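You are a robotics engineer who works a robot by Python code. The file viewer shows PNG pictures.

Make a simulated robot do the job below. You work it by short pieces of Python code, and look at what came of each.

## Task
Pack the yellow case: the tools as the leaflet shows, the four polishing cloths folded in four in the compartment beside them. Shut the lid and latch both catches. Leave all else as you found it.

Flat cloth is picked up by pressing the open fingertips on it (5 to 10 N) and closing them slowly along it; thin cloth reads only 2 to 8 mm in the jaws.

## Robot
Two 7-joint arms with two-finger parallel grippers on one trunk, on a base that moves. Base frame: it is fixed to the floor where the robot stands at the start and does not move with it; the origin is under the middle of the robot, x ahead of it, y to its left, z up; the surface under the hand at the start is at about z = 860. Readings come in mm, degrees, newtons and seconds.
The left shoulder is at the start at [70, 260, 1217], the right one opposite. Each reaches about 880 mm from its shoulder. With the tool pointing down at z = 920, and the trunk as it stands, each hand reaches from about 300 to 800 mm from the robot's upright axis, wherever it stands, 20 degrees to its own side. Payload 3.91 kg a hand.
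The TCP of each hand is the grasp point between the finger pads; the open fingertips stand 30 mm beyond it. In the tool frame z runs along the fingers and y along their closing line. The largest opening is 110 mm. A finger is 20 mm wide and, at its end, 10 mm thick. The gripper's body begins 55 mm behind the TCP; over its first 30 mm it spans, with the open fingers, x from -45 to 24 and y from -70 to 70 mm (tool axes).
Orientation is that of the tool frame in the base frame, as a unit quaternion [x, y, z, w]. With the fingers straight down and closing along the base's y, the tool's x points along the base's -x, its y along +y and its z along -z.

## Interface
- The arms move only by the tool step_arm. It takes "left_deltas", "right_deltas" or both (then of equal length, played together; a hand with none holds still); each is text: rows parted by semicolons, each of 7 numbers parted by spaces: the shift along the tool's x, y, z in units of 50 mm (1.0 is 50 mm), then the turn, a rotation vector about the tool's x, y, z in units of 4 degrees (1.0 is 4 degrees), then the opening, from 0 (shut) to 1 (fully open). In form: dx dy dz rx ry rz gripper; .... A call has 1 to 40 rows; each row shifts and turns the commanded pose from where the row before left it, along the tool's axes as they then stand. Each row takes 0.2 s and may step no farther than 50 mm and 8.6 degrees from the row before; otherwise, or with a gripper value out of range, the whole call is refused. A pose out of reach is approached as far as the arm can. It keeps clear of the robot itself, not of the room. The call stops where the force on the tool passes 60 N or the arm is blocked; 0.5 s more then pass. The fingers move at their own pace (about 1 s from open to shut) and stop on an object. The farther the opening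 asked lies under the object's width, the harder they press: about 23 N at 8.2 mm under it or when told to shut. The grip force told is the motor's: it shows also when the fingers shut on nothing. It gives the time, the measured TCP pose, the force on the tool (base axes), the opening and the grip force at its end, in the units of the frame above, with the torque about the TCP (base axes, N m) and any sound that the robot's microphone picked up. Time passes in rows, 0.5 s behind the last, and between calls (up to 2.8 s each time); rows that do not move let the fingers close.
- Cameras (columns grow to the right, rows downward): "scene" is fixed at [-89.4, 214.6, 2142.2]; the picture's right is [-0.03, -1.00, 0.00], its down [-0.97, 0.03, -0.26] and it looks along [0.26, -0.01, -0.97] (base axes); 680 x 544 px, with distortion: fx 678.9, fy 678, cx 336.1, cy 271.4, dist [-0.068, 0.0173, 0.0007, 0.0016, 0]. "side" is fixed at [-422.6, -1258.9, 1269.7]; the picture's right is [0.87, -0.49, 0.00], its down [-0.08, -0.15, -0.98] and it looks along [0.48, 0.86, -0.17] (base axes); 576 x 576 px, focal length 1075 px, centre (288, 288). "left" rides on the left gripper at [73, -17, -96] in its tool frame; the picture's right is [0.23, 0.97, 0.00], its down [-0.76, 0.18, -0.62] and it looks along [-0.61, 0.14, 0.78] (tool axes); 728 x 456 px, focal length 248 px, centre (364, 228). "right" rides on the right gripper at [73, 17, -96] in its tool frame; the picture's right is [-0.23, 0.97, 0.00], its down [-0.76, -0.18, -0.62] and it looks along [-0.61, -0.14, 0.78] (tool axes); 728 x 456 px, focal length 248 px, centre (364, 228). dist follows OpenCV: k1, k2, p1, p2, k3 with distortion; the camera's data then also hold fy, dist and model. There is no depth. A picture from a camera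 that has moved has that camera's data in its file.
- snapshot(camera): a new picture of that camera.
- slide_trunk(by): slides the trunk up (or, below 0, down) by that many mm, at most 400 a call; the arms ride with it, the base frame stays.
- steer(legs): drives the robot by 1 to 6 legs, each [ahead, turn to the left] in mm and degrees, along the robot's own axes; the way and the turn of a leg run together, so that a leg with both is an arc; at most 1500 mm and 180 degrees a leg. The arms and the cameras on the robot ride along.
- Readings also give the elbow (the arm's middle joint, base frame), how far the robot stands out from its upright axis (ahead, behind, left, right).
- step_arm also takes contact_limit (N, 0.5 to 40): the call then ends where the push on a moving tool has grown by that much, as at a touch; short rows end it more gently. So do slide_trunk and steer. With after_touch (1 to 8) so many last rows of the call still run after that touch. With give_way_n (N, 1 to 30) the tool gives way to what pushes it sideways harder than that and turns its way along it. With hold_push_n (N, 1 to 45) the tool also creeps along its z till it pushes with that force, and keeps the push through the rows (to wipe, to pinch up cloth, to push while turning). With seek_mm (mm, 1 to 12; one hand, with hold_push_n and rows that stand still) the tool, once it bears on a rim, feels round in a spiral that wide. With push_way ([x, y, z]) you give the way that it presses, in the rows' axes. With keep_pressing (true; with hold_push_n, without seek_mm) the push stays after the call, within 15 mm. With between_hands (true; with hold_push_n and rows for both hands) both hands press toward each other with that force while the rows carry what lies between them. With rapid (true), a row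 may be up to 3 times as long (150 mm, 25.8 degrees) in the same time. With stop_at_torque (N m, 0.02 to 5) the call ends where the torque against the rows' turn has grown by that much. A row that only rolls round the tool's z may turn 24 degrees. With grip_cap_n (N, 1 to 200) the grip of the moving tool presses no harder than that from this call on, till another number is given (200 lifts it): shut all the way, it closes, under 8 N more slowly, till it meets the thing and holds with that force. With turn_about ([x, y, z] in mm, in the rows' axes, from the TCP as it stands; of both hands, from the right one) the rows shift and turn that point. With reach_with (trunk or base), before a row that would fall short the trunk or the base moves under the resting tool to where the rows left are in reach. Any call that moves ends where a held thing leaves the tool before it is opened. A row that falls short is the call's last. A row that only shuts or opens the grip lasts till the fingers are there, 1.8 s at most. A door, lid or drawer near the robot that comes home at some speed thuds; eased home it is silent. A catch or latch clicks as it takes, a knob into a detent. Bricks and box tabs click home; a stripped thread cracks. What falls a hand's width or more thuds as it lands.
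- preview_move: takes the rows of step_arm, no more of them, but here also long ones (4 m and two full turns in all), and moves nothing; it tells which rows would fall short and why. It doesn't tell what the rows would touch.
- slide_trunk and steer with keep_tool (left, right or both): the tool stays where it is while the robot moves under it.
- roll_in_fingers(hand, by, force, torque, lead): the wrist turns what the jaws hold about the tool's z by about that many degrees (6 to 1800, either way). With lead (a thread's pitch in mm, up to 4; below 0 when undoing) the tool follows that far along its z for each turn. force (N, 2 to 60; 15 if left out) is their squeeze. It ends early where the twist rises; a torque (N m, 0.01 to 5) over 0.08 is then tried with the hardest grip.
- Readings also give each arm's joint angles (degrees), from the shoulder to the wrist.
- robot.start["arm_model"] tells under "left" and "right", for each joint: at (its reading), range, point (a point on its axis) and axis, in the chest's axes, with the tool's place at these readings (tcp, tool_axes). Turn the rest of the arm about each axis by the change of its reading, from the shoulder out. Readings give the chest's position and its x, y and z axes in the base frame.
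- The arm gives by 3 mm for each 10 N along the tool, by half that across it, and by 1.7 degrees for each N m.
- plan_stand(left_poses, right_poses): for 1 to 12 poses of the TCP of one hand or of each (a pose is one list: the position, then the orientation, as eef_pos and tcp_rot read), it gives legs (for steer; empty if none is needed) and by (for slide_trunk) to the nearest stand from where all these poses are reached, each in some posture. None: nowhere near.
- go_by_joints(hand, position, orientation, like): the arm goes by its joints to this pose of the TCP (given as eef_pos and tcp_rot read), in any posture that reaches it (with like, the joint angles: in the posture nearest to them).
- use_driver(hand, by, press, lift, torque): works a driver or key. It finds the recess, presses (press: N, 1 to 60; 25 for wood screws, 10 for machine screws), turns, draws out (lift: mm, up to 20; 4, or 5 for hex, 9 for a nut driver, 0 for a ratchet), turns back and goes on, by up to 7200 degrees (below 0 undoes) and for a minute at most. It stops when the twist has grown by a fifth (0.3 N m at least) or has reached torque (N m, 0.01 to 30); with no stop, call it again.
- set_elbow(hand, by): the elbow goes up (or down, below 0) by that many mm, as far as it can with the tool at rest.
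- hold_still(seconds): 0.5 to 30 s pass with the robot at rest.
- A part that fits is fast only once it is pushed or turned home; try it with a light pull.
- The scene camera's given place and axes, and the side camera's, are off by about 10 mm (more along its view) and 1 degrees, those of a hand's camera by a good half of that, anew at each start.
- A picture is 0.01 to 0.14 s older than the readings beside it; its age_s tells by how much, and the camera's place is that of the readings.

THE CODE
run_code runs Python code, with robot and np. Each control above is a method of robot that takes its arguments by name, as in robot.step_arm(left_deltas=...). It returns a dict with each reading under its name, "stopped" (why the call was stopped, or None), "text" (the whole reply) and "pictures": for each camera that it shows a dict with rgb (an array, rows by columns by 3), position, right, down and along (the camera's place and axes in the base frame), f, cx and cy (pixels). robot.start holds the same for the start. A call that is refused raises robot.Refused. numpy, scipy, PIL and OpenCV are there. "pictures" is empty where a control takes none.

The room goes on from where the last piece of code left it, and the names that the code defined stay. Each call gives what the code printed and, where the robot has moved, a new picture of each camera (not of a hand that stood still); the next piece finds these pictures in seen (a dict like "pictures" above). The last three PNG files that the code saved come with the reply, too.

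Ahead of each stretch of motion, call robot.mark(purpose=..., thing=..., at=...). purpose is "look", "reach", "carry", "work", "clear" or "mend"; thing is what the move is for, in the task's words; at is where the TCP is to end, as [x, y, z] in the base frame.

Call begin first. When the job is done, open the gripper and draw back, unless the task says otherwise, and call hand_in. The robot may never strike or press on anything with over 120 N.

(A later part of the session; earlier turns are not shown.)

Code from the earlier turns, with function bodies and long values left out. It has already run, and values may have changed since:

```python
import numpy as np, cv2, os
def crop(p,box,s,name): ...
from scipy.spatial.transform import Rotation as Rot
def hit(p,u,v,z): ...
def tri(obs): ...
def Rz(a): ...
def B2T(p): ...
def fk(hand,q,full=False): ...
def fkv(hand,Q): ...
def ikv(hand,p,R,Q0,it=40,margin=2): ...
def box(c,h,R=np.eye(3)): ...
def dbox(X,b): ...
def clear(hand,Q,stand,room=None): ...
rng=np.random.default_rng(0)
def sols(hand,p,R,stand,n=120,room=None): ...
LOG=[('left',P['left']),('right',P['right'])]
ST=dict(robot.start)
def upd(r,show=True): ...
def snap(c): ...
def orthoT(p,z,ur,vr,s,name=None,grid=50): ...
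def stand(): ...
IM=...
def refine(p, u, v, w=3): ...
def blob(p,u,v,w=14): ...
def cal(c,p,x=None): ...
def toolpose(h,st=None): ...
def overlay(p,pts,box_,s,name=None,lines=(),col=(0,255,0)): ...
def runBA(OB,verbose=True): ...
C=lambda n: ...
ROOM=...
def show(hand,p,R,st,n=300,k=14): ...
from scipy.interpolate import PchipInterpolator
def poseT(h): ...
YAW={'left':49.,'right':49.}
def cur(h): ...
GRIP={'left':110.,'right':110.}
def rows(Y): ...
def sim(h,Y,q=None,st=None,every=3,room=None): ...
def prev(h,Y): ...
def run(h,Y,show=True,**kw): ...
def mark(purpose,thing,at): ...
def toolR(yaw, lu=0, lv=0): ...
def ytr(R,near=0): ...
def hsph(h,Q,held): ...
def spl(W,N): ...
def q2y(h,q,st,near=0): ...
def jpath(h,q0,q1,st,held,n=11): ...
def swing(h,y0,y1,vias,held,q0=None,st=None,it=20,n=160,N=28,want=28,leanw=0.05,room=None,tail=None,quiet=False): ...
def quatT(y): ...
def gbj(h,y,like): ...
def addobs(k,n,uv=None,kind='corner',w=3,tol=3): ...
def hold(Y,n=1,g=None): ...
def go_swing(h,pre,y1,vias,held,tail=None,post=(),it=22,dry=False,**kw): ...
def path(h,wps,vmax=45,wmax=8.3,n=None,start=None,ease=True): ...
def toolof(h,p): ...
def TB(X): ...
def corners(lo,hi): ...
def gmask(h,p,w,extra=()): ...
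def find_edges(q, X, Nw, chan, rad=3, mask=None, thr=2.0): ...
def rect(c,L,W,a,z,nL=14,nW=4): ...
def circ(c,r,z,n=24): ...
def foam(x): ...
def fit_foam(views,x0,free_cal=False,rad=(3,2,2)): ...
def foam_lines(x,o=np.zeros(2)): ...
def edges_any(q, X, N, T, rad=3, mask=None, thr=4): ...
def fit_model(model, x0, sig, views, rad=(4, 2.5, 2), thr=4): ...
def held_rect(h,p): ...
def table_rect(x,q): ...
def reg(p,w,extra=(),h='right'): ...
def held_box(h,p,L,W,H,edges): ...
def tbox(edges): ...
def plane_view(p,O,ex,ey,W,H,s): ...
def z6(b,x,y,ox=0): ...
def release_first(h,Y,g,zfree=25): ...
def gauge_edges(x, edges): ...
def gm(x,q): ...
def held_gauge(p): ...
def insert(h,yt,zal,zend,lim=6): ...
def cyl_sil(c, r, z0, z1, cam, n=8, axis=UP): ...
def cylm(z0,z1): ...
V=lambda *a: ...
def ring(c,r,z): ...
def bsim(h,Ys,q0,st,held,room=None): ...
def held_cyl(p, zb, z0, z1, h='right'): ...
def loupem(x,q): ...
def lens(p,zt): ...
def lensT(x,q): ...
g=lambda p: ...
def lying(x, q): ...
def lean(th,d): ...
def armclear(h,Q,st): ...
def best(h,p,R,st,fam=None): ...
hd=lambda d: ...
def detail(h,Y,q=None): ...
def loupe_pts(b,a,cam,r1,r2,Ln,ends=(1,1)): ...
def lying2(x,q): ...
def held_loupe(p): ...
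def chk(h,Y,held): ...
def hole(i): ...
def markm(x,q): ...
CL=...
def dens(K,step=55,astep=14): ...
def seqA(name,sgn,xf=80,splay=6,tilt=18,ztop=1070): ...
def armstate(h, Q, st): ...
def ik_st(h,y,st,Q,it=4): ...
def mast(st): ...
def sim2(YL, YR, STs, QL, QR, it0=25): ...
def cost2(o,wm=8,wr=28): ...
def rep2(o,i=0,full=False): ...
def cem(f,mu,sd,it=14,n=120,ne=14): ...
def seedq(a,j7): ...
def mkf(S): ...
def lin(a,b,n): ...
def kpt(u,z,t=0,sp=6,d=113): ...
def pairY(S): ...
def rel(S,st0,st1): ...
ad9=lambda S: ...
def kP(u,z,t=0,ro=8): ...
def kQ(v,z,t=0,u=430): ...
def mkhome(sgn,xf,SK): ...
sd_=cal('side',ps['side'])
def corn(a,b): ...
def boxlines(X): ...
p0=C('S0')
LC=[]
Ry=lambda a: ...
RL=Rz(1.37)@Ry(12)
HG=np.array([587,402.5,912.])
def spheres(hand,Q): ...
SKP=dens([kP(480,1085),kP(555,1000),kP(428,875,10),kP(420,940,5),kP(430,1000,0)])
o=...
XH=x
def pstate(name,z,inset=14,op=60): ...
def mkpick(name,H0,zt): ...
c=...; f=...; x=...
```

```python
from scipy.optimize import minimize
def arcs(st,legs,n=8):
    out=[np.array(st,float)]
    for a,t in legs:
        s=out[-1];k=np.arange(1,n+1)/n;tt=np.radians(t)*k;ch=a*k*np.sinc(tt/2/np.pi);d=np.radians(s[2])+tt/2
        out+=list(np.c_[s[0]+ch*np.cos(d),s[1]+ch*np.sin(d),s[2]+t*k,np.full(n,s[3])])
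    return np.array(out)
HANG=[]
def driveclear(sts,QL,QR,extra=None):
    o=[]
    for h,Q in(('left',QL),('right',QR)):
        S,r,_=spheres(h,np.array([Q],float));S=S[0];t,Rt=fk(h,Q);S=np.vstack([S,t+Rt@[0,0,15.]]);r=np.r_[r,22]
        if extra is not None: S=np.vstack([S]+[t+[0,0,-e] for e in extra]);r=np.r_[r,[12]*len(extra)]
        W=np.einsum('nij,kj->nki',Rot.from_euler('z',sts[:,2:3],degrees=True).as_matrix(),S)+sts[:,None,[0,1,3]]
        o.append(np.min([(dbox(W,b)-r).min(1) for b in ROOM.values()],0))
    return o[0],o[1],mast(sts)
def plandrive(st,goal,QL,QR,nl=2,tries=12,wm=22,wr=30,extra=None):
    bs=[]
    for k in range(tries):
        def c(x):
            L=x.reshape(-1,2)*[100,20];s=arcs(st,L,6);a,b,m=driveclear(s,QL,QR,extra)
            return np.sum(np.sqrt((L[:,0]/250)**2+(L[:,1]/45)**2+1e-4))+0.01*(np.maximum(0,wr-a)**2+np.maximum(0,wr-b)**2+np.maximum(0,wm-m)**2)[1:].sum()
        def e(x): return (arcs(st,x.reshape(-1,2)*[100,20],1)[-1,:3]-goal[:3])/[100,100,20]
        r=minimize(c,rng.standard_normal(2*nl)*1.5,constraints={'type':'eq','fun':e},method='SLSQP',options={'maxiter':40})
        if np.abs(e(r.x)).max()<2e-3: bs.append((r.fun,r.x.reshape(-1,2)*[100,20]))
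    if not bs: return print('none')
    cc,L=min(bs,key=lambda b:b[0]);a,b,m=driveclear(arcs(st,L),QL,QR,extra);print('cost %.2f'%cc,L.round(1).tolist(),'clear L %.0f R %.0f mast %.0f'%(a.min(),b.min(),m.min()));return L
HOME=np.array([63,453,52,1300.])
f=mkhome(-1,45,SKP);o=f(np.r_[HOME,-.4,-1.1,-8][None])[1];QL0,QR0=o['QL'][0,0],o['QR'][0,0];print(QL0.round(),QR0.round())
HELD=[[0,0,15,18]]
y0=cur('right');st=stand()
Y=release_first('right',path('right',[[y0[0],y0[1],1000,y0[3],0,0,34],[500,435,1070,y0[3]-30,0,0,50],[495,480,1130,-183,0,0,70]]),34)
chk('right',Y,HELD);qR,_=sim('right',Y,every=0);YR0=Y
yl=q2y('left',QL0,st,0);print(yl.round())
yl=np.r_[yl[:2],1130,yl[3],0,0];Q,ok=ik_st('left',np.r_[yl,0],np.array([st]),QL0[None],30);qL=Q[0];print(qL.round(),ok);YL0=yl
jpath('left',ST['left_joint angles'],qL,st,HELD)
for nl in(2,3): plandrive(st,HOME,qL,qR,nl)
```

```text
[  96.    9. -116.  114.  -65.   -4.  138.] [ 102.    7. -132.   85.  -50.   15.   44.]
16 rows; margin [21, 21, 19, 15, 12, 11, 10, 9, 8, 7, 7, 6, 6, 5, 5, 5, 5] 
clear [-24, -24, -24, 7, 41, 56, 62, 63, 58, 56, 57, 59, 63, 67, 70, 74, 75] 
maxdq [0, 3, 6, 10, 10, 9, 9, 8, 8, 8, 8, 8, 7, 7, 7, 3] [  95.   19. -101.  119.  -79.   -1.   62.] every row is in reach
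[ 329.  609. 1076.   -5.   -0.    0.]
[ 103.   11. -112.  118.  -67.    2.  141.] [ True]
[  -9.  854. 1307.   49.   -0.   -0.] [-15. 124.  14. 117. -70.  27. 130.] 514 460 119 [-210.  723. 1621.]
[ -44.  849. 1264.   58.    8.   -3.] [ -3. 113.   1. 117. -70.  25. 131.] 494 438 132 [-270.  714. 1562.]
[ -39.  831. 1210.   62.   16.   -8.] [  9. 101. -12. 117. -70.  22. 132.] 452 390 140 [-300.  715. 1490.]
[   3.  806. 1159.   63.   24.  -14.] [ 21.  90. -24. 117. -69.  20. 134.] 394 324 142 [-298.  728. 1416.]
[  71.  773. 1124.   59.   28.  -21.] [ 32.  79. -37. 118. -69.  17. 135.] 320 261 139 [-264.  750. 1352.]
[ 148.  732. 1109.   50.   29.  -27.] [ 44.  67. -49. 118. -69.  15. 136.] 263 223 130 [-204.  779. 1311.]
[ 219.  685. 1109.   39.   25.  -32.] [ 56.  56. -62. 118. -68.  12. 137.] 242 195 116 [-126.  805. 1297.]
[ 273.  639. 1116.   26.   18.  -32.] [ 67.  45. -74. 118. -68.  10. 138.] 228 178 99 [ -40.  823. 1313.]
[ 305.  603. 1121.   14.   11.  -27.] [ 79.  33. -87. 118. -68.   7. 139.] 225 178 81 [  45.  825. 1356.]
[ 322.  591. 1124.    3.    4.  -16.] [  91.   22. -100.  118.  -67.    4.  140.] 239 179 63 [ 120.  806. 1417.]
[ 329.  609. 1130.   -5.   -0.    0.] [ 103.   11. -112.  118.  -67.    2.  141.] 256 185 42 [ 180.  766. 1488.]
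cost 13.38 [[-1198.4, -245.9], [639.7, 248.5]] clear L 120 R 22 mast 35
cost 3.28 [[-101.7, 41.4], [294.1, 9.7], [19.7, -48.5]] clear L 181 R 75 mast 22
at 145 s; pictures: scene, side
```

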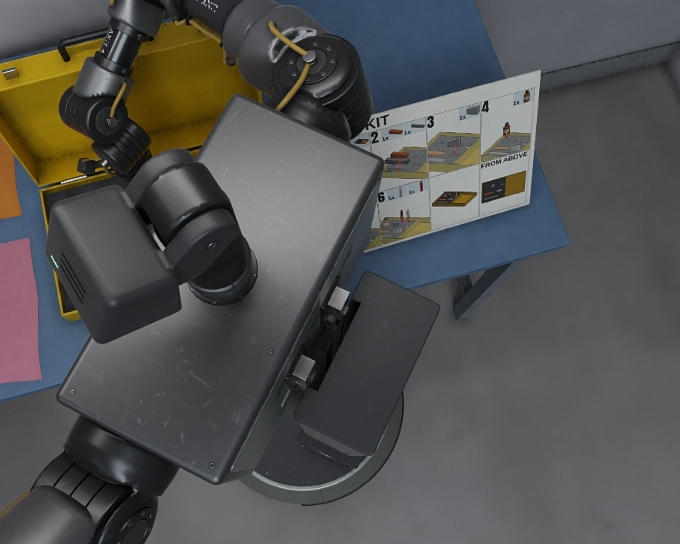

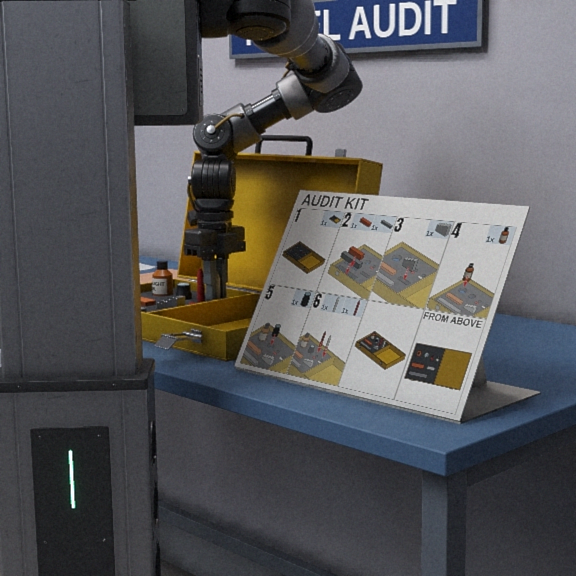

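```python
Y=release_first('right',path('right',[[y0[0],y0[1],1000,y0[3],0,0,34],[503,440,1050,y0[3]-30,0,0,50],[495,490,1080,-183,0,0,70]]),34)
chk('right',Y,HELD);qR,_=sim('right',Y,every=0);YR0=Y
yl=np.r_[329,609,1080,-5,0,0];Q,ok=ik_st('left',np.r_[yl,0],np.array([st]),QL0[None],30);qL=Q[0];YL0=yl;print(qL.round())
L=plandrive(st,HOME,qL,qR,3,tries=8,wm=30)
def cycle(qL,qR,H_,hk,SK=SKP,sgn=-1,xf=45):
    SA=ad9(seqA('pink',sgn,xf=xf,ztop=1000));H_=np.array([H_]);K_=H_.copy();K_[:,2]=hk;hov=rel(SK[0],K_,H_);T=lin(H_,K_,6)
    S=np.concatenate([SA[None],lin(SA[-1:],hov,5),rel(hov[:,None],np.repeat(H_[:,None],6,1),T),SK[None,1:]],1)
    STs=np.concatenate([np.repeat(H_[:,None],len(SA)+5,1),T,np.repeat(K_[:,None],len(SK)-1,1)],1);YL,YR=pairY(S);return sim2(YL,YR,STs,qL[None],qR[None])
rep2(cycle(qL,qR,HOME,-8),full=True)
```

```text
15 rows; margin [21, 21, 19, 15, 12, 11, 10, 10, 9, 8, 8, 7, 7, 6, 6, 6] 
clear [-24, -24, -24, 11, 37, 48, 56, 55, 49, 44, 42, 40, 40, 42, 44, 45] 
maxdq [0, 3, 6, 11, 10, 9, 9, 9, 8, 8, 8, 8, 8, 8, 4] [  88.   18. -103.  113.  -78.   -7.   57.] every row is in reach
[  97.    9. -116.  115.  -65.   -4.  138.]
cost 3.31 [[-121.1, 41.1], [301.4, 8.5], [30.3, -47.0]] clear L 131 R 45 mast 30
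  L margin 8 (j5 @10) room 25 (case @40) body 3 maxdq 22 [  96.    9. -116.  114.  -65.   -4.  138.] [  99.    0. -103.  118.  -63.   -7.  126.]
  R margin 0 (j5 @16) room -27 (handle @10) body 9 maxdq 28 [  89.   13. -104.   79.  -76.    2.   31.] [  99.   22. -104.  130.  -79.    0.   97.]
  arms 27 @19 mast 108
0 [  96.    9. -116.  114.  -65.   -4.  138.] 19 140 41 | [  89.   13. -104.   79.  -76.    2.   31.] 8 67 48 | 146
1 [  92.    9. -118.  111.  -63.   -8.  135.] 20 107 41 | [  86.   12. -106.   76.  -73.   -0.   30.] 11 51 46 | 145
2 [  88.    8. -120.  108.  -61.  -10.  132.] 22 73 39 | [  82.   11. -108.   73.  -70.   -2.   27.] 14 36 44 | 145
3 [  93.   11. -119.  108.  -62.   -6.  130.] 21 105 45 | [  86.    8. -107.   68.  -72.    2.   26.] 11 61 39 | 144
4 [  97.   14. -118.  108.  -63.   -2.  127.] 20 137 49 | [  89.    4. -107.   61.  -74.    7.   23.] 9 89 32 | 142
5 [ 101.   16. -117.  107.  -64.    3.  124.] 19 169 53 | [  91.   -1. -109.   51.  -76.   13.   18.] 7 123 23 | 138
6 [ 104.   18. -117.  104.  -65.    8.  120.] 18 200 56 | [  94.   -9. -114.   35.  -79.   22.   11.] 5 168 8 | 129
7 [ 101.   13. -117.  111.  -66.   -1.  130.] 17 167 48 | [  89.    6. -100.   64.  -77.    2.   23.] 7 89 36 | 148
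8 [  98.    6. -119.  114.  -68.  -10.  141.] 15 132 36 | [ 85.  16. -98.  81. -73.  -8.  30.] 11 41 53 | 151
9 [  94.   -2. -121.  116.  -72.  -16.  152.] 12 97 21 | [ 81.  23. -98.  94. -67. -17.  32.] 16 2 65 | 148
10 [  89.  -12. -125.  114.  -76.  -20.  163.] 8 61 3 | [ 76.  30. -99. 103. -61. -26.  31.] 23 -26 76 | 141
11 [  95.   -4. -117.  120.  -72.  -12.  158.] 12 113 16 | [ 83.  27. -97. 102. -74. -14.  39.] 9 15 71 | 151
12 [  95.    1. -118.  117.  -68.  -13.  136.] 16 121 27 | [ 82.  26. -97. 107. -77. -16.  57.] 6 10 71 | 135
13 [  95.    5. -118.  112.  -63.  -11.  113.] 20 121 34 | [ 81.  25. -96. 110. -80. -17.  75.] 3 5 68 | 119
14 [  95.    7. -118.  105.  -59.   -7.   93.] 24 120 37 | [ 80.  23. -96. 112. -82. -17.  92.] 1 2 64 | 102
15 [  95.    6. -120.   98.  -56.   -1.   74.] 27 119 36 | [ 79.  20. -95. 113. -84. -17. 109.] 0 2 60 | 86
16 [  96.    4. -121.   90.  -54.    6.   58.] 26 118 31 | [ 79.  17. -95. 113. -84. -18. 124.] 0 9 54 | 69
17 [  96.   -0. -124.   83.  -52.   13.   43.] 22 117 24 | [ 78.  14. -95. 111. -84. -18. 138.] 0 15 49 | 52
18 [  96.   -5. -127.   76.  -51.   20.   29.] 18 116 16 | [ 78.  11. -95. 108. -84. -19. 151.] 0 22 44 | 28
19 [  91.   -6. -130.   72.  -49.   18.   28.] 16 75 14 | [ 74.  11. -97. 103. -80. -23. 146.] 3 12 43 | 26
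20 [  97.   -5. -127.   76.  -52.   20.   30.] 18 120 17 | [ 79.  11. -95. 108. -84. -18. 151.] 0 24 44 | 28
21 [ 102.   -3. -124.   80.  -54.   22.   31.] 19 166 18 | [ 86.  11. -95. 113. -84. -12. 156.] 0 58 45 | 32
22 [ 106.   -2. -122.   82.  -56.   26.   32.] 20 211 18 | [ 92.  11. -94. 116. -84.  -5. 159.] 0 95 45 | 36
23 [ 107.    1. -117.   87.  -58.   23.   47.] 23 228 23 | [ 94.  15. -93. 118. -84.  -1. 145.] 0 97 52 | 36
24 [ 107.    4. -111.   94.  -60.   20.   63.] 23 245 28 | [ 97.  18. -93. 119. -84.   4. 130.] 0 108 57 | 36
25 [ 107.    5. -106.  100.  -62.   16.   81.] 22 259 31 | [100.  20. -94. 119. -84.   8. 115.] 0 126 60 | 36
26 [ 107.    6. -102.  106.  -63.   12.  100.] 20 258 32 | [104.  22. -95. 120. -84.  11. 101.] 0 127 62 | 36
27 [108.   5. -98. 112. -65.   8. 119.] 19 260 29 | [107.  23. -97. 120. -84.  14.  87.] 0 113 63 | 36
28 [108.   5. -98. 112. -65.   8. 119.] 19 205 29 | [107.  23. -97. 120. -84.  14.  87.] 0 88 63 | 36
29 [108.   5. -98. 112. -65.   8. 119.] 19 136 29 | [107.  23. -97. 120. -84.  14.  87.] 0 55 63 | 36
30 [108.   5. -98. 112. -65.   8. 119.] 19 96 29 | [107.  23. -97. 120. -84.  14.  87.] 0 40 63 | 36
31 [108.   5. -98. 112. -65.   8. 119.] 19 78 29 | [107.  23. -97. 120. -84.  14.  87.] 0 40 63 | 36
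32 [108.   5. -98. 112. -65.   8. 119.] 19 73 29 | [107.  23. -97. 120. -84.  14.  87.] 0 54 63 | 36
33 [108.   5. -98. 112. -65.   8. 119.] 19 82 29 | [107.  23. -97. 120. -84.  14.  87.] 0 79 63 | 36
34 [ 105.    5. -101.  107.  -63.    6.  113.] 20 53 31 | [104.  21. -99. 113. -83.  10.  82.] 1 53 61 | 36
35 [ 102.    5. -104.  102.  -62.    5.  107.] 22 32 32 | [ 101.   20. -102.  106.  -81.    7.   77.] 2 32 59 | 36
36 [  99.    5. -106.   96.  -60.    4.  102.] 24 28 33 | [  98.   18. -104.   99.  -79.    5.   71.] 4 28 56 | 36
37 [  96.    4. -108.  103.  -59.   -5.  107.] 24 75 31 | [  95.   20. -105.  108.  -78.   -3.   78.] 6 31 60 | 36
38 [  93.    1. -110.  107.  -59.  -13.  112.] 24 63 27 | [  91.   21. -107.  116.  -76.  -11.   85.] 7 20 63 | 36
39 [  89.   -2. -113.  111.  -60.  -22.  117.] 20 39 20 | [  87.   21. -110.  122.  -76.  -21.   91.] 8 13 63 | 36
40 [  85.   -7. -117.  112.  -61.  -30.  123.] 16 24 12 | [  82.   20. -113.  126.  -76.  -31.   96.] 7 13 61 | 36
41 [  89.   -5. -113.  115.  -62.  -25.  125.] 17 57 14 | [  87.   21. -111.  129.  -78.  -23.   99.] 6 16 61 | 36
42 [  92.   -4. -109.  118.  -63.  -19.  127.] 18 79 16 | [  91.   21. -109.  132.  -78.  -16.  101.] 5 24 62 | 36
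43 [  96.   -2. -106.  118.  -63.  -13.  127.] 20 100 20 | [  95.   22. -106.  131.  -79.   -8.   99.] 5 28 63 | 36
44 [  99.    0. -103.  118.  -63.   -7.  126.] 20 123 24 | [  99.   22. -104.  130.  -79.    0.   97.] 5 32 64 | 36
at 145 s; pictures: scene, side
```

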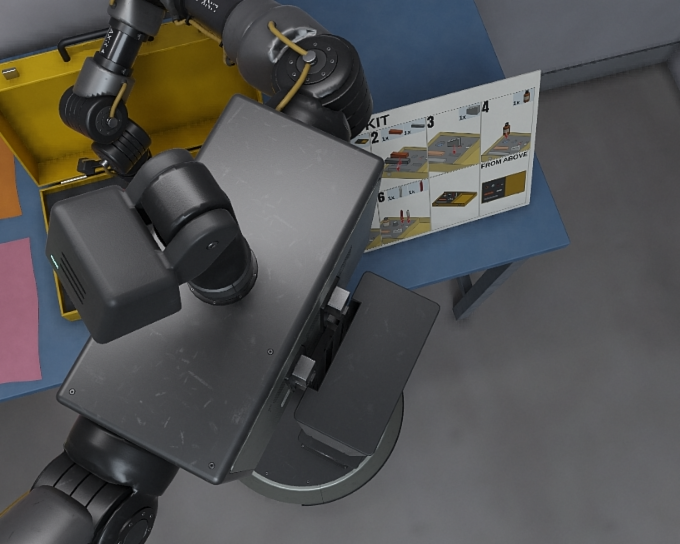

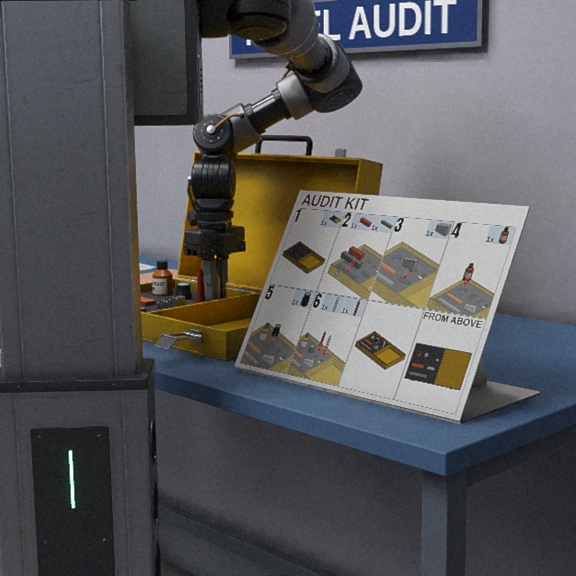

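```python
Y=release_first('right',path('right',[[y0[0],y0[1],1000,y0[3],0,0,34],[508,420,1045,y0[3]-10,0,0,70]]),34)
q1,_=sim('right',Y,every=0);YR0=Y;print(q1.round(),Y[:,[2,6]].round().tolist())
yr=np.r_[495,490,1080,-183,0,0];Q,ok=ik_st('right',np.r_[yr,0],np.array([st]),QR0[None],30);qR=Q[0];print(qR.round(),ok)
jpath('right',q1,qR,st,HELD)
L=plandrive(st,HOME,qL,qR,3,tries=8,wm=30)
rep2(cycle(qL,qR,HOME,-8))
```

```text
[  86.   25. -110.  123.  -73.  -15.  -25.] [[934.0, 0.0], [934.0, 34.0], [955.0, 34.0], [998.0, 34.0], [1034.0, 59.0], [1045.0, 70.0]]
[ 104.   10. -128.  115.  -52.   -1.   62.] [ True]
[ 508.  420. 1045.  -99.   -0.   -0.] [  86.   25. -110.  123.  -73.  -15.  -25.] 57 55 69 [ 696.  301. 1383.]
[ 505.  427. 1048. -107.   -0.   -0.] [  88.   23. -112.  122.  -71.  -13.  -17.] 61 58 66 [ 692.  310. 1393.]
[ 502.  434. 1051. -116.   -1.   -0.] [  90.   22. -114.  121.  -69.  -12.   -8.] 60 61 64 [ 687.  318. 1403.]
[ 499.  442. 1054. -124.   -1.   -0.] [  92.   20. -116.  121.  -67.  -11.    1.] 53 65 62 [ 682.  327. 1414.]
[ 497.  449. 1057. -132.   -1.   -0.] [  93.   19. -117.  120.  -65.   -9.   10.] 48 67 59 [ 677.  334. 1424.]
[ 496.  455. 1060. -141.   -1.   -0.] [  95.   18. -119.  119.  -63.   -8.   18.] 43 71 57 [ 671.  342. 1435.]
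[ 495.  462. 1064. -149.   -1.   -0.] [  97.   16. -121.  118.  -61.   -6.   27.] 40 74 54 [ 665.  348. 1446.]
[ 494.  469. 1068. -158.   -1.   -0.] [  99.   15. -123.  117.  -58.   -5.   36.] 39 78 52 [ 659.  355. 1457.]
[ 494.  476. 1071. -166.   -0.   -0.] [ 101.   13. -125.  116.  -56.   -4.   44.] 39 82 49 [ 652.  361. 1468.]
[ 494.  483. 1076. -175.   -0.   -0.] [ 102.   12. -126.  116.  -54.   -2.   53.] 41 87 46 [ 645.  367. 1479.]
[ 495.  490. 1080. -183.   -0.    0.] [ 104.   10. -128.  115.  -52.   -1.   62.] 45 92 43 [ 638.  372. 1491.]
cost 3.31 [[-121.1, 41.1], [301.4, 8.5], [30.4, -47.0]] clear L 131 R 45 mast 30
  L margin 8 (j5 @10) room 25 (case @40) body 3 maxdq 22 [  96.    9. -116.  114.  -65.   -4.  138.] [  99.    0. -103.  118.  -63.   -7.  126.]
  R margin 11 (j7 @22) room 13 (leaflet @40) body 10 maxdq 20 [ 102.    7. -131.   85.  -51.   15.   43.] [ 108.   19. -117.  130.  -66.    1.   97.]
  arms 33 @19 mast 108
at 145 s; pictures: none, as the robot has not moved
```

```python
mark('clear','white marker',YR0[-1]);r=run('right',YR0)
```

```text
t=147.0 stop=None
 right T[ 507.8  419.2 1045.2] F[0. 0. 0.] w69.9 g0.0 q[  88   24 -112  124  -72  -15  -25] el[ 694.  304. 1390.] chest [ 121.  235. 1416.] {"right joints allow a turn about the tool's z of": [190.0, -150.0]}
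at 147 s; pictures: scene, right, side
```

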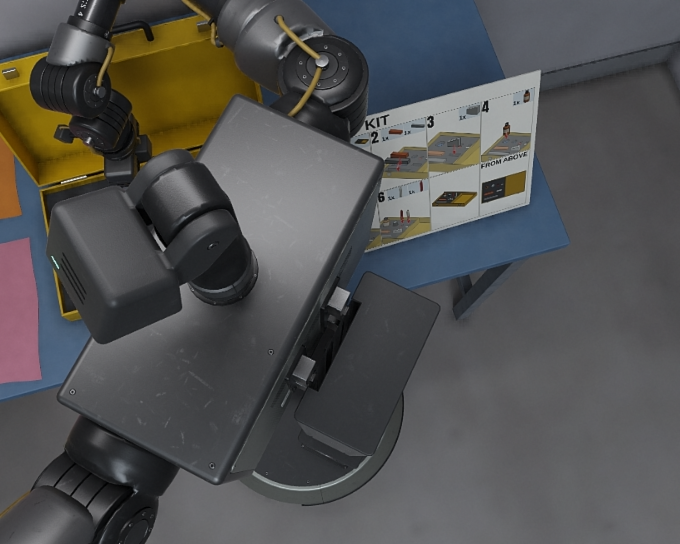

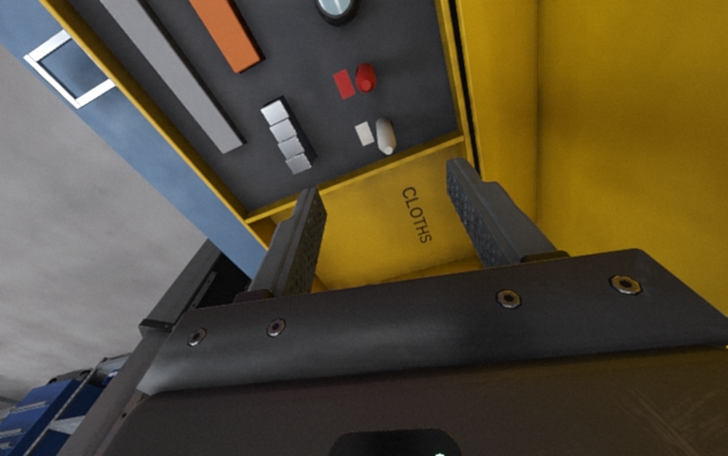

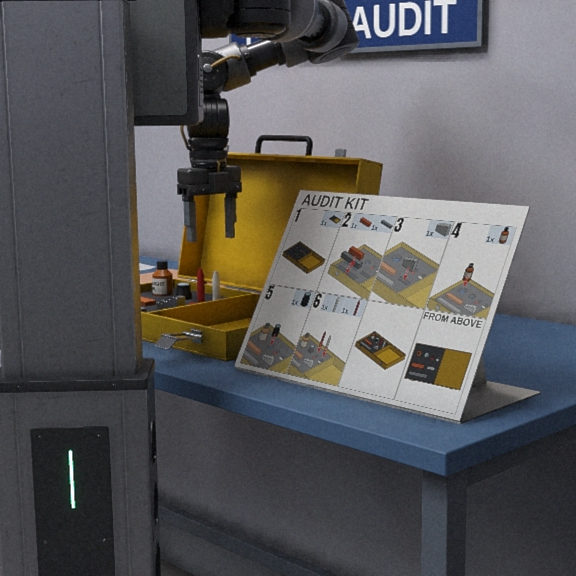

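```python
mark('reach','pink cloth',yr);r=gbj('right',yr,qR);print(cur('right').round(1))
mark('reach','pink cloth',YL0);r=gbj('left',YL0,qL);print(cur('left').round(1))
L=plandrive(stand(),HOME,ST['left_joint angles'],ST['right_joint angles'],3,tries=8,wm=30)
```

```text
t=149.2 stop=None
 right T[ 494.5  490.3 1079.8] F[-0.1  0.   0.2] w69.9 g0.1 q[ 104   10 -128  115  -53   -1   62] el[ 639.  371. 1488.] chest [ 121.  236. 1416.] 
[ 494.5  490.3 1079.8 -183.    -0.1   -0.1   70. ]
t=153.6 stop=None
 left T[ 329.2  609.4 1080.3] F[-0.4 -0.6  0.2] w110.1 g0.0 q[  96   10 -114  114  -67   -4  138] el[ 186.  769. 1441.] chest [ 121.  236. 1417.] 
[ 329.2  609.4 1080.3   -4.8   -0.1   -0.1  110. ]
cost 3.31 [[-120.5, 41.2], [301.6, 8.4], [29.8, -46.9]] clear L 132 R 45 mast 30
at 154 s; pictures: scene, right, left, side
```

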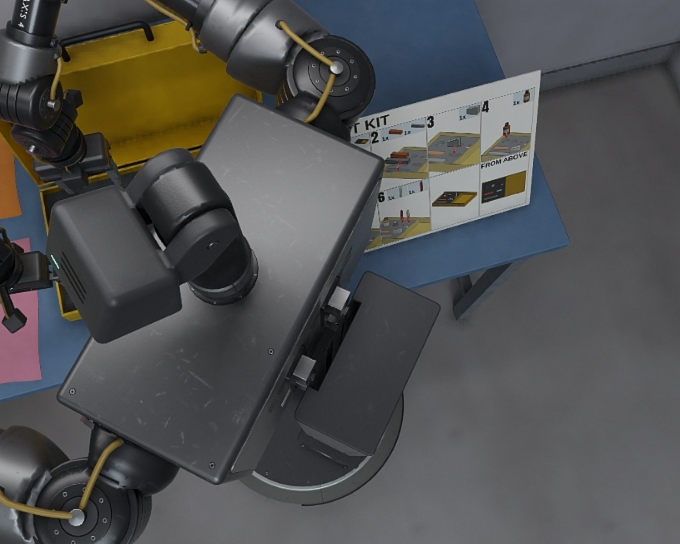

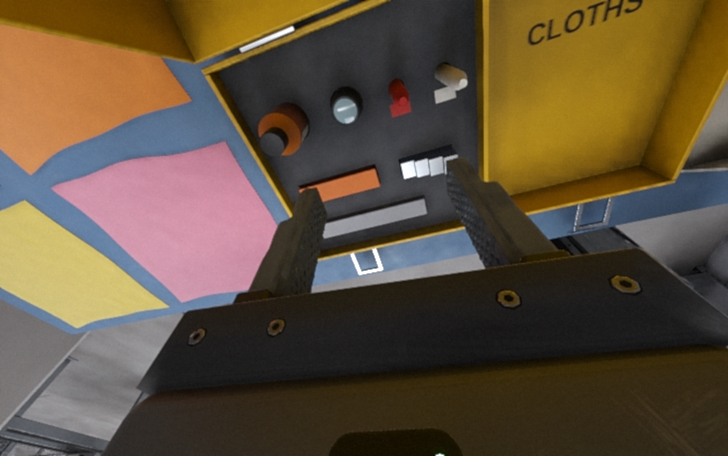

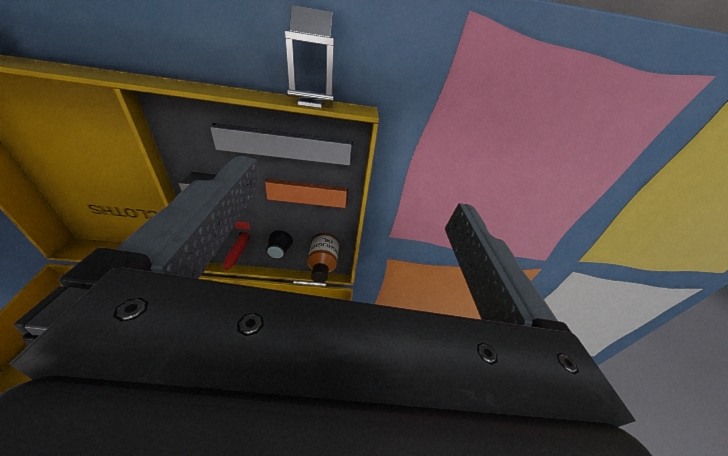

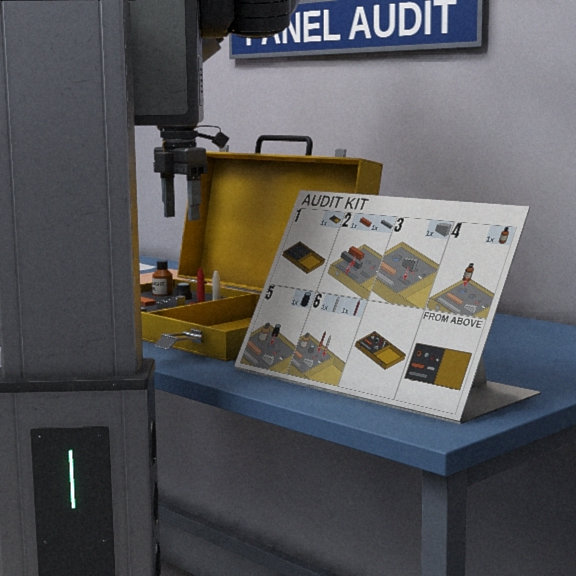

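```python
IM['L8']=('left',seen['left']);IM['R8']=('right',seen['right'])
def sync():
    for h in('left','right'): cur(h)
def drive(L,**kw):
    h0=stand()[2];r=robot.steer(legs=[[float(a),float(t)] for a,t in L],**kw);upd(r);dh=stand()[2]-h0
    for h in YAW: YAW[h]+=dh
    sync();print('stand',np.round(stand(),1));return r
mark('reach','pink cloth',[253,835,1080]);r=drive(L);print(r['text'][:300])
```

```text
t=160.1 stop=None
 left T[ 274.7  821.8 1079.5] F[-0.2 -0.1  0.2] w110.1 g0.0 q[  95   10 -114  114  -67   -4  138] el[ 128.  981. 1439.]
 right T[ 441.7  704.9 1079.9] F[ 0.3 -0.1  0.3] w69.9 g0.0 q[ 104   10 -127  114  -53   -1   62] el[ 586.  588. 1488.] chest [  70.  446. 1417.] 
stand [  70.3  446.1   49.9 1417. ]
clock: 160.1
left_eef_pos: [67.7, 863.8, 1079.5]
left_tcp_rot: [-0.081, 0.997, -0.001, 0.001]
left_ft_force: [-0.2, -0.2, 0.2]
left_moment: [0.02, -0.02, 0.0]
left_grip_width: 110.1
left_gripper_force: 0.0
left_joint angles: [95.3, 10.2, -113.7, 114.4, -66.9, -4.4, 137.6]
left_elbow: [-113.0, 983.0,
at 160 s; pictures: scene, right, left, side
```

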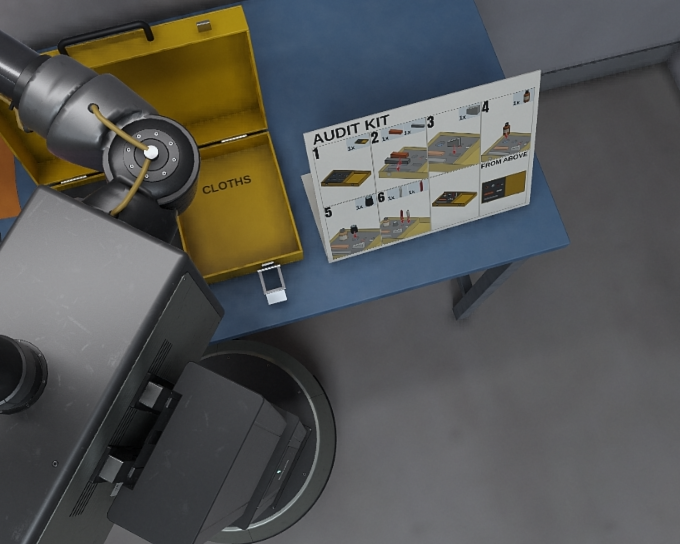

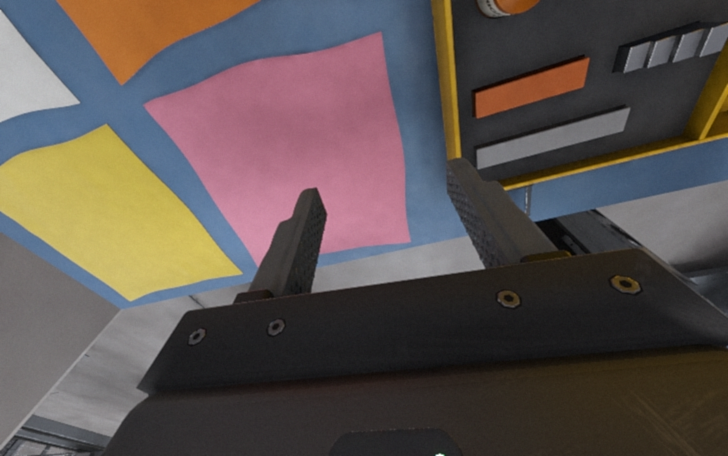

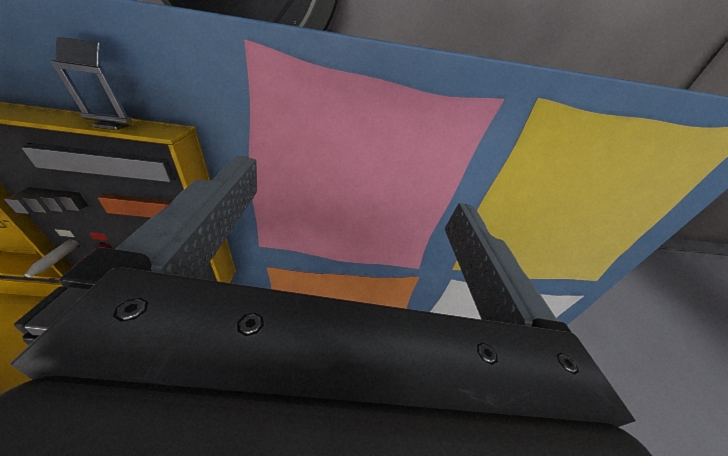

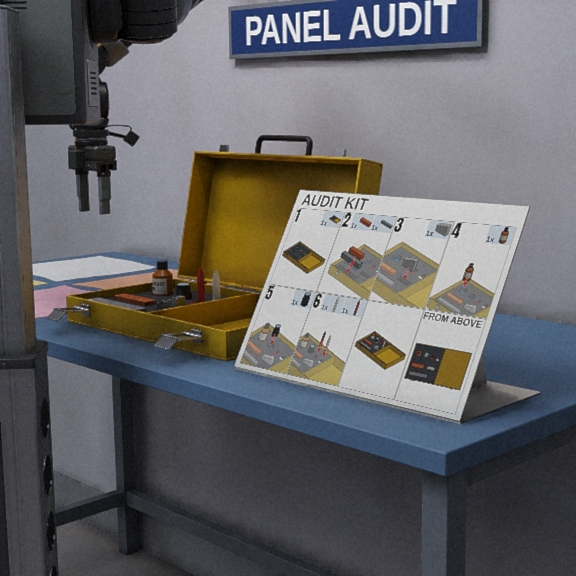

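```python
IM['L9']=('left',seen['left']);IM['R9']=('right',seen['right']);IM['Sd9']=('side',seen['side']);IM['S9']=('scene',seen['scene'])
a=orthoT(C('L9'),862,(190,600),(640,1060),2.2,'a.png');b=orthoT(C('R9'),862,(190,600),(640,1060),2.2,'b.png')
crop(np.clip(seen['side']['rgb']*1.5,0,255).astype(np.uint8),(30,270,250,380),6,'c.png')
```

```text
at 160 s; pictures: a.png, b.png, c.png
```

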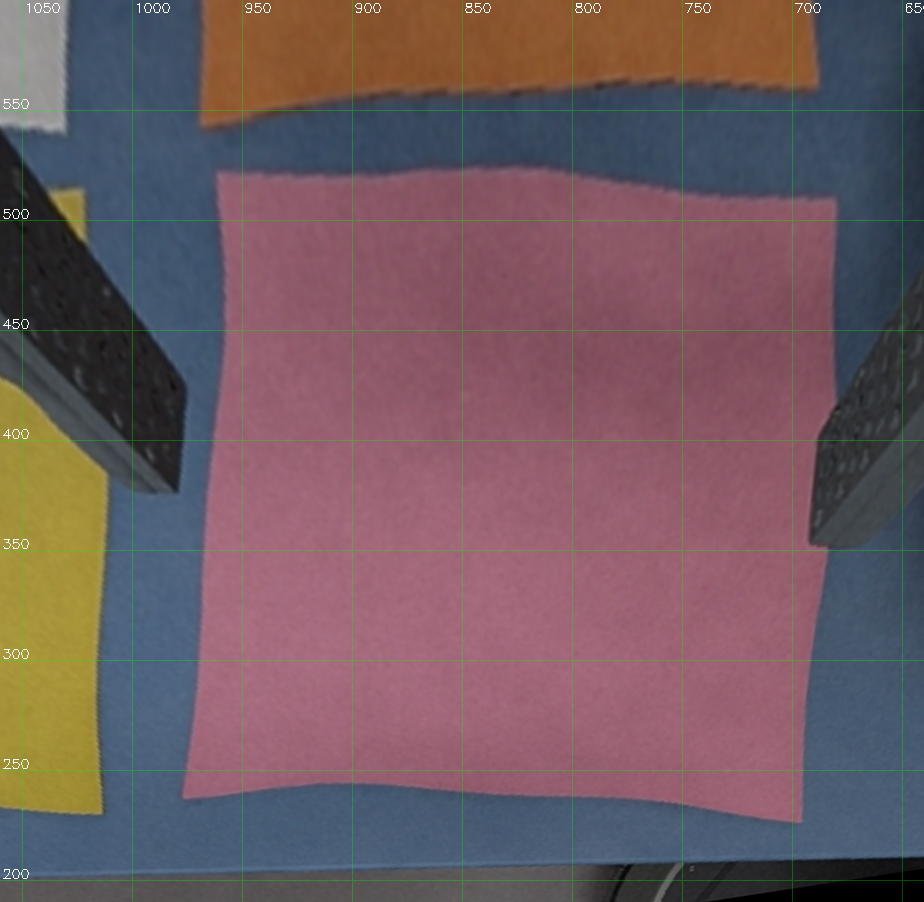

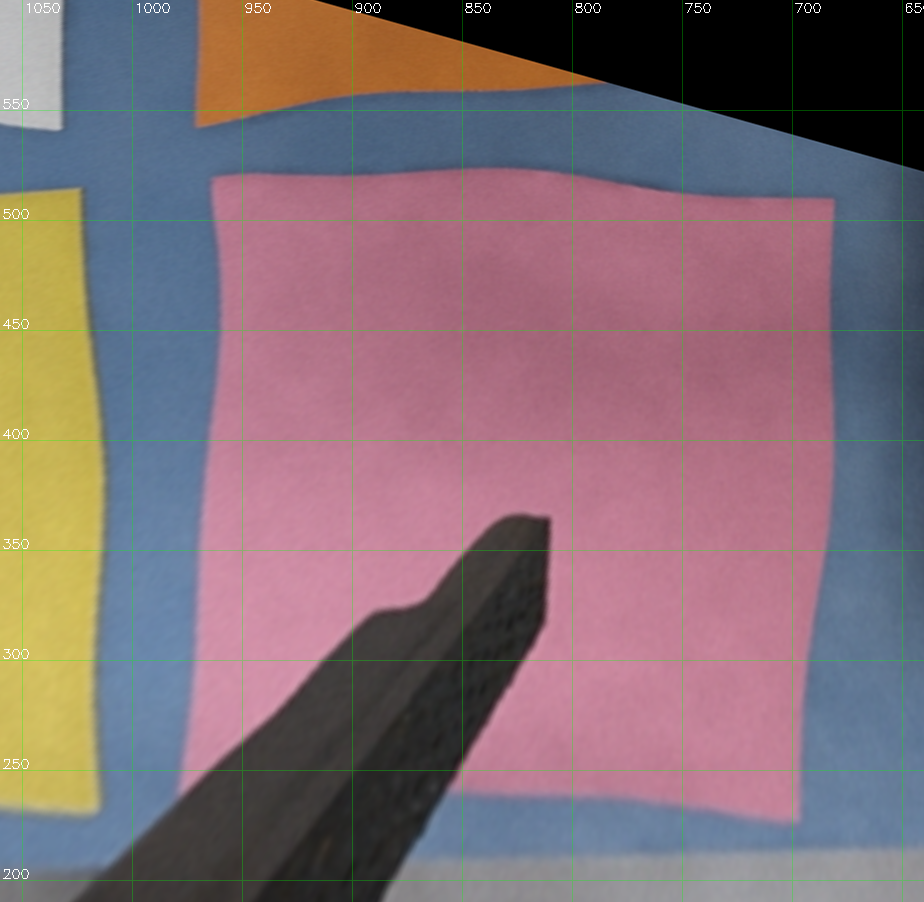

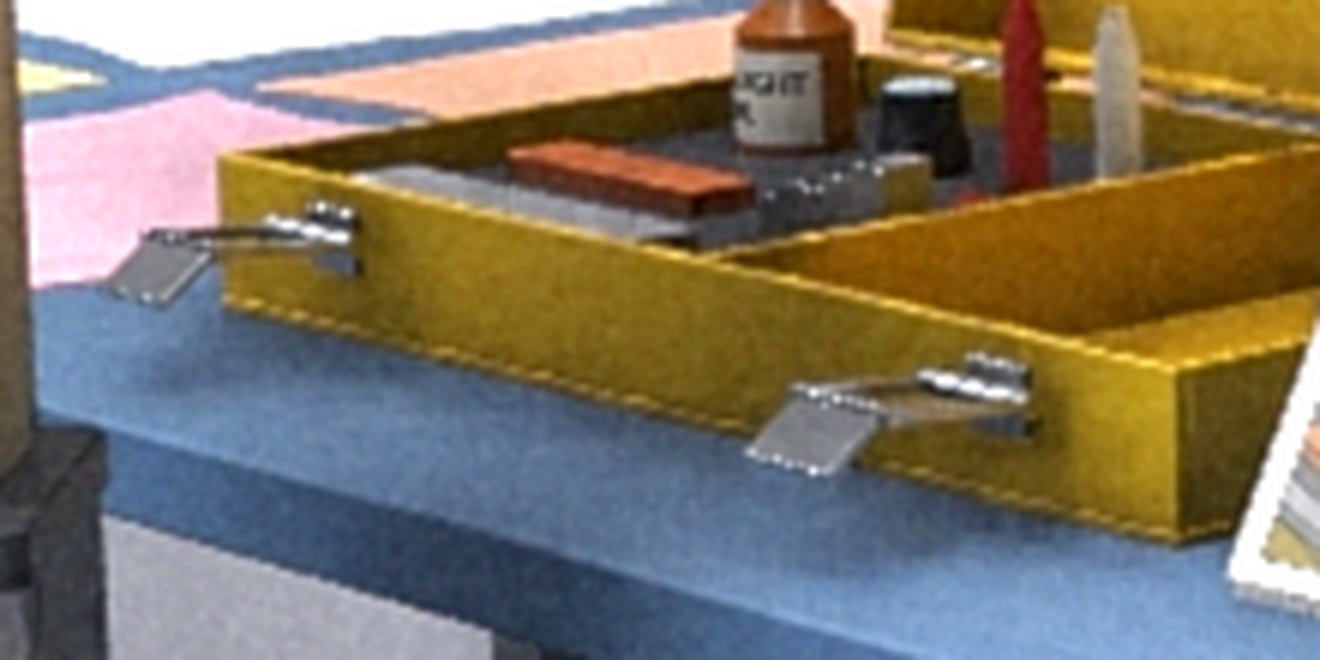

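```python
def pairpath(keys,vmax=40,wmax=8.0,ease=True,fade=1.0,start=None,n=None):
    K=np.array([list(k)+[0]*(9-len(k)) for k in keys],float);A,B=pairY(K)
    d=np.max([np.maximum(np.linalg.norm(np.diff(Y[:,:3],axis=0),axis=1)/vmax,np.linalg.norm(np.diff(Y[:,3:6],axis=0),axis=1)/wmax) for Y in(A,B)],0);s=np.r_[0,np.cumsum(np.maximum(d,1e-2))]
    ss=np.linspace(0,s[-1],500);S=PchipInterpolator(s,K)(ss);YY=pairY(S);y0=start or(cur('left'),cur('right'))
    w=np.clip(1-ss/(s[-1]*fade),0,1) if fade else np.ones(500);cs=[]
    for Y,y in zip(YY,y0):
        Y[:,3]+=360*np.round((y[3]-Y[0,3])/360);e=y-Y[0];Y[:,:6]+=np.outer(w,e[:6]);Y[:,6]+=e[6]*np.clip(1-ss/s[1],0,1)
        RR=Rot.from_matrix(toolR(Y[:,3],Y[:,4],Y[:,5]));cs.append(np.maximum(np.linalg.norm(np.diff(Y[:,:3],axis=0),axis=1)/vmax,np.degrees((RR[:-1].inv()*RR[1:]).magnitude())/wmax))
    c=np.r_[0,np.cumsum(np.maximum(np.max(cs,0),1e-9))];N=n or max(1,int(np.ceil(c[-1]+(1 if ease and c[-1]>1 else 0))));w=np.ones(N)
    if ease and N>2: w[0]=w[-1]=.5
    t=np.r_[0,np.cumsum(w)/w.sum()*c[-1]];return [np.stack([np.interp(t,c,Y[:,j]) for j in range(7)],1) for Y in YY]
def pcur():
    # the pair state that the hands now have
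    tips=[];zs=[]
    for h in('left','right'):
        y=cur(h);R=toolR(*y[3:6]);tips.append(y[:3]+30*R[:,2]);zs.append(R[:,2])
    dd=tips[0]-tips[1];ang=np.degrees(np.arctan2(dd[1],dd[0]));e=np.r_[hd(ang),0];f=np.r_[hd(ang-90),0]
    sl=np.degrees(np.arcsin(-zs[0]@e));sr=np.degrees(np.arcsin(zs[1]@e));t=np.mean([np.degrees(np.arctan2(z@f,-z[2])) for z in zs])
    ang=(ang+60)%360-60
    return np.r_[(tips[0]+tips[1])/2,ang,np.hypot(*dd[:2]),t,(sl+sr)/2,GRIP['left'],(sl-sr)/2]
def chk2(YY,full=False,pv=True):
    o=sim2(YY[0],YY[1],np.tile(stand(),(1,len(YY[0]),1)),np.array([ST['left_joint angles']]),np.array([ST['right_joint angles']]),it0=4);print(len(YY[0])-1,'rows');rep2(o,full=full)
    if pv: print(robot.preview_move(left_deltas=rows(YY[0]),right_deltas=rows(YY[1]))['text'])
    return o
def run2(YY,**kw):
    r=robot.step_arm(left_deltas=rows(YY[0]),right_deltas=rows(YY[1]),**kw);upd(r)
    for h,Y in zip(('left','right'),YY):
        YAW[h]=Y[-1][3];GRIP[h]=Y[-1][6]
        if h in r['pictures']: LOG.append((h,r['pictures'][h]))
    print(' pair',pcur().round(1));return r
def cat2(*P): return [np.vstack([P[0][k]]+[p[k][1:] for p in P[1:]]) for k in(0,1)]
def mark2(purpose,thing,YY): mark(purpose,thing,YY[1][-1])
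mark('reach','pink cloth',[442,705,963]);r=upd(robot.slide_trunk(by=-117));sync()
s=pstate('pink',866,inset=15,op=70);s1=s.copy();s1[2]=900;p=pcur();print(p.round(1))
s0=p.copy();s0[3]=s[3]
YY=pairpath([p,s1,s],fade=0.7);print(YY[0].round(),YY[1].round());o=chk2(YY)
```

```text
t=162.2 stop=None
 left T[273.9 822.4 962.7] F[-0.5 -0.3 -0.2] w110.1 g0.1 q[  95   10 -114  114  -67   -5  137] el[ 128.  981. 1323.]
 right T[441.1 704.5 963.4] F[0.  0.  0.2] w69.9 g0.0 q[ 104   10 -128  114  -53   -1   62] el[ 587.  588. 1372.] chest [  69.  446. 1302.] 
[357.6 763.3 933.1 144.8 204.5  -0.1   0.1 110.    0.2]
[[274. 822. 963.  -5.   0.  -0. 110.]
 [270. 827. 962.  -3.   0.  -0. 104.]
 [262. 832. 961.  -0.   0.  -0.  93.]
 [257. 835. 956.   1.   0.  -0.  82.]
 [254. 836. 944.  -2.   0.  -0.  73.]
 [254. 835. 914.  -3.   0.   0.  70.]
 [254. 835. 896.  -3.   0.   0.  70.]] [[ 441.  705.  963. -183.    0.   -0.   70.]
 [ 452.  719.  963. -181.    0.   -0.   67.]
 [ 472.  750.  961. -179.    0.   -0.   63.]
 [ 490.  782.  956. -178.    0.   -0.   61.]
 [ 504.  813.  944. -181.    0.   -0.   63.]
 [ 508.  823.  914. -183.    0.    0.   70.]
 [ 508.  823.  896. -183.    0.    0.   70.]]
6 rows
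  L margin 17 (j5 @2) room 77 (table @6) body 43 maxdq 4 [  95.   10. -114.  114.  -67.   -5.  137.] [  87.   12. -119.  110.  -63.  -12.  133.]
  R margin 21 (j3 @6) room 77 (table @6) body 29 maxdq 11 [ 103.   10. -127.  114.  -53.   -1.   62.] [  93.    1. -133.   74.  -49.   14.   40.]
  arms 80 @0 mast 106
every row is in reach
at 162 s; pictures: scene, right, left, side
```

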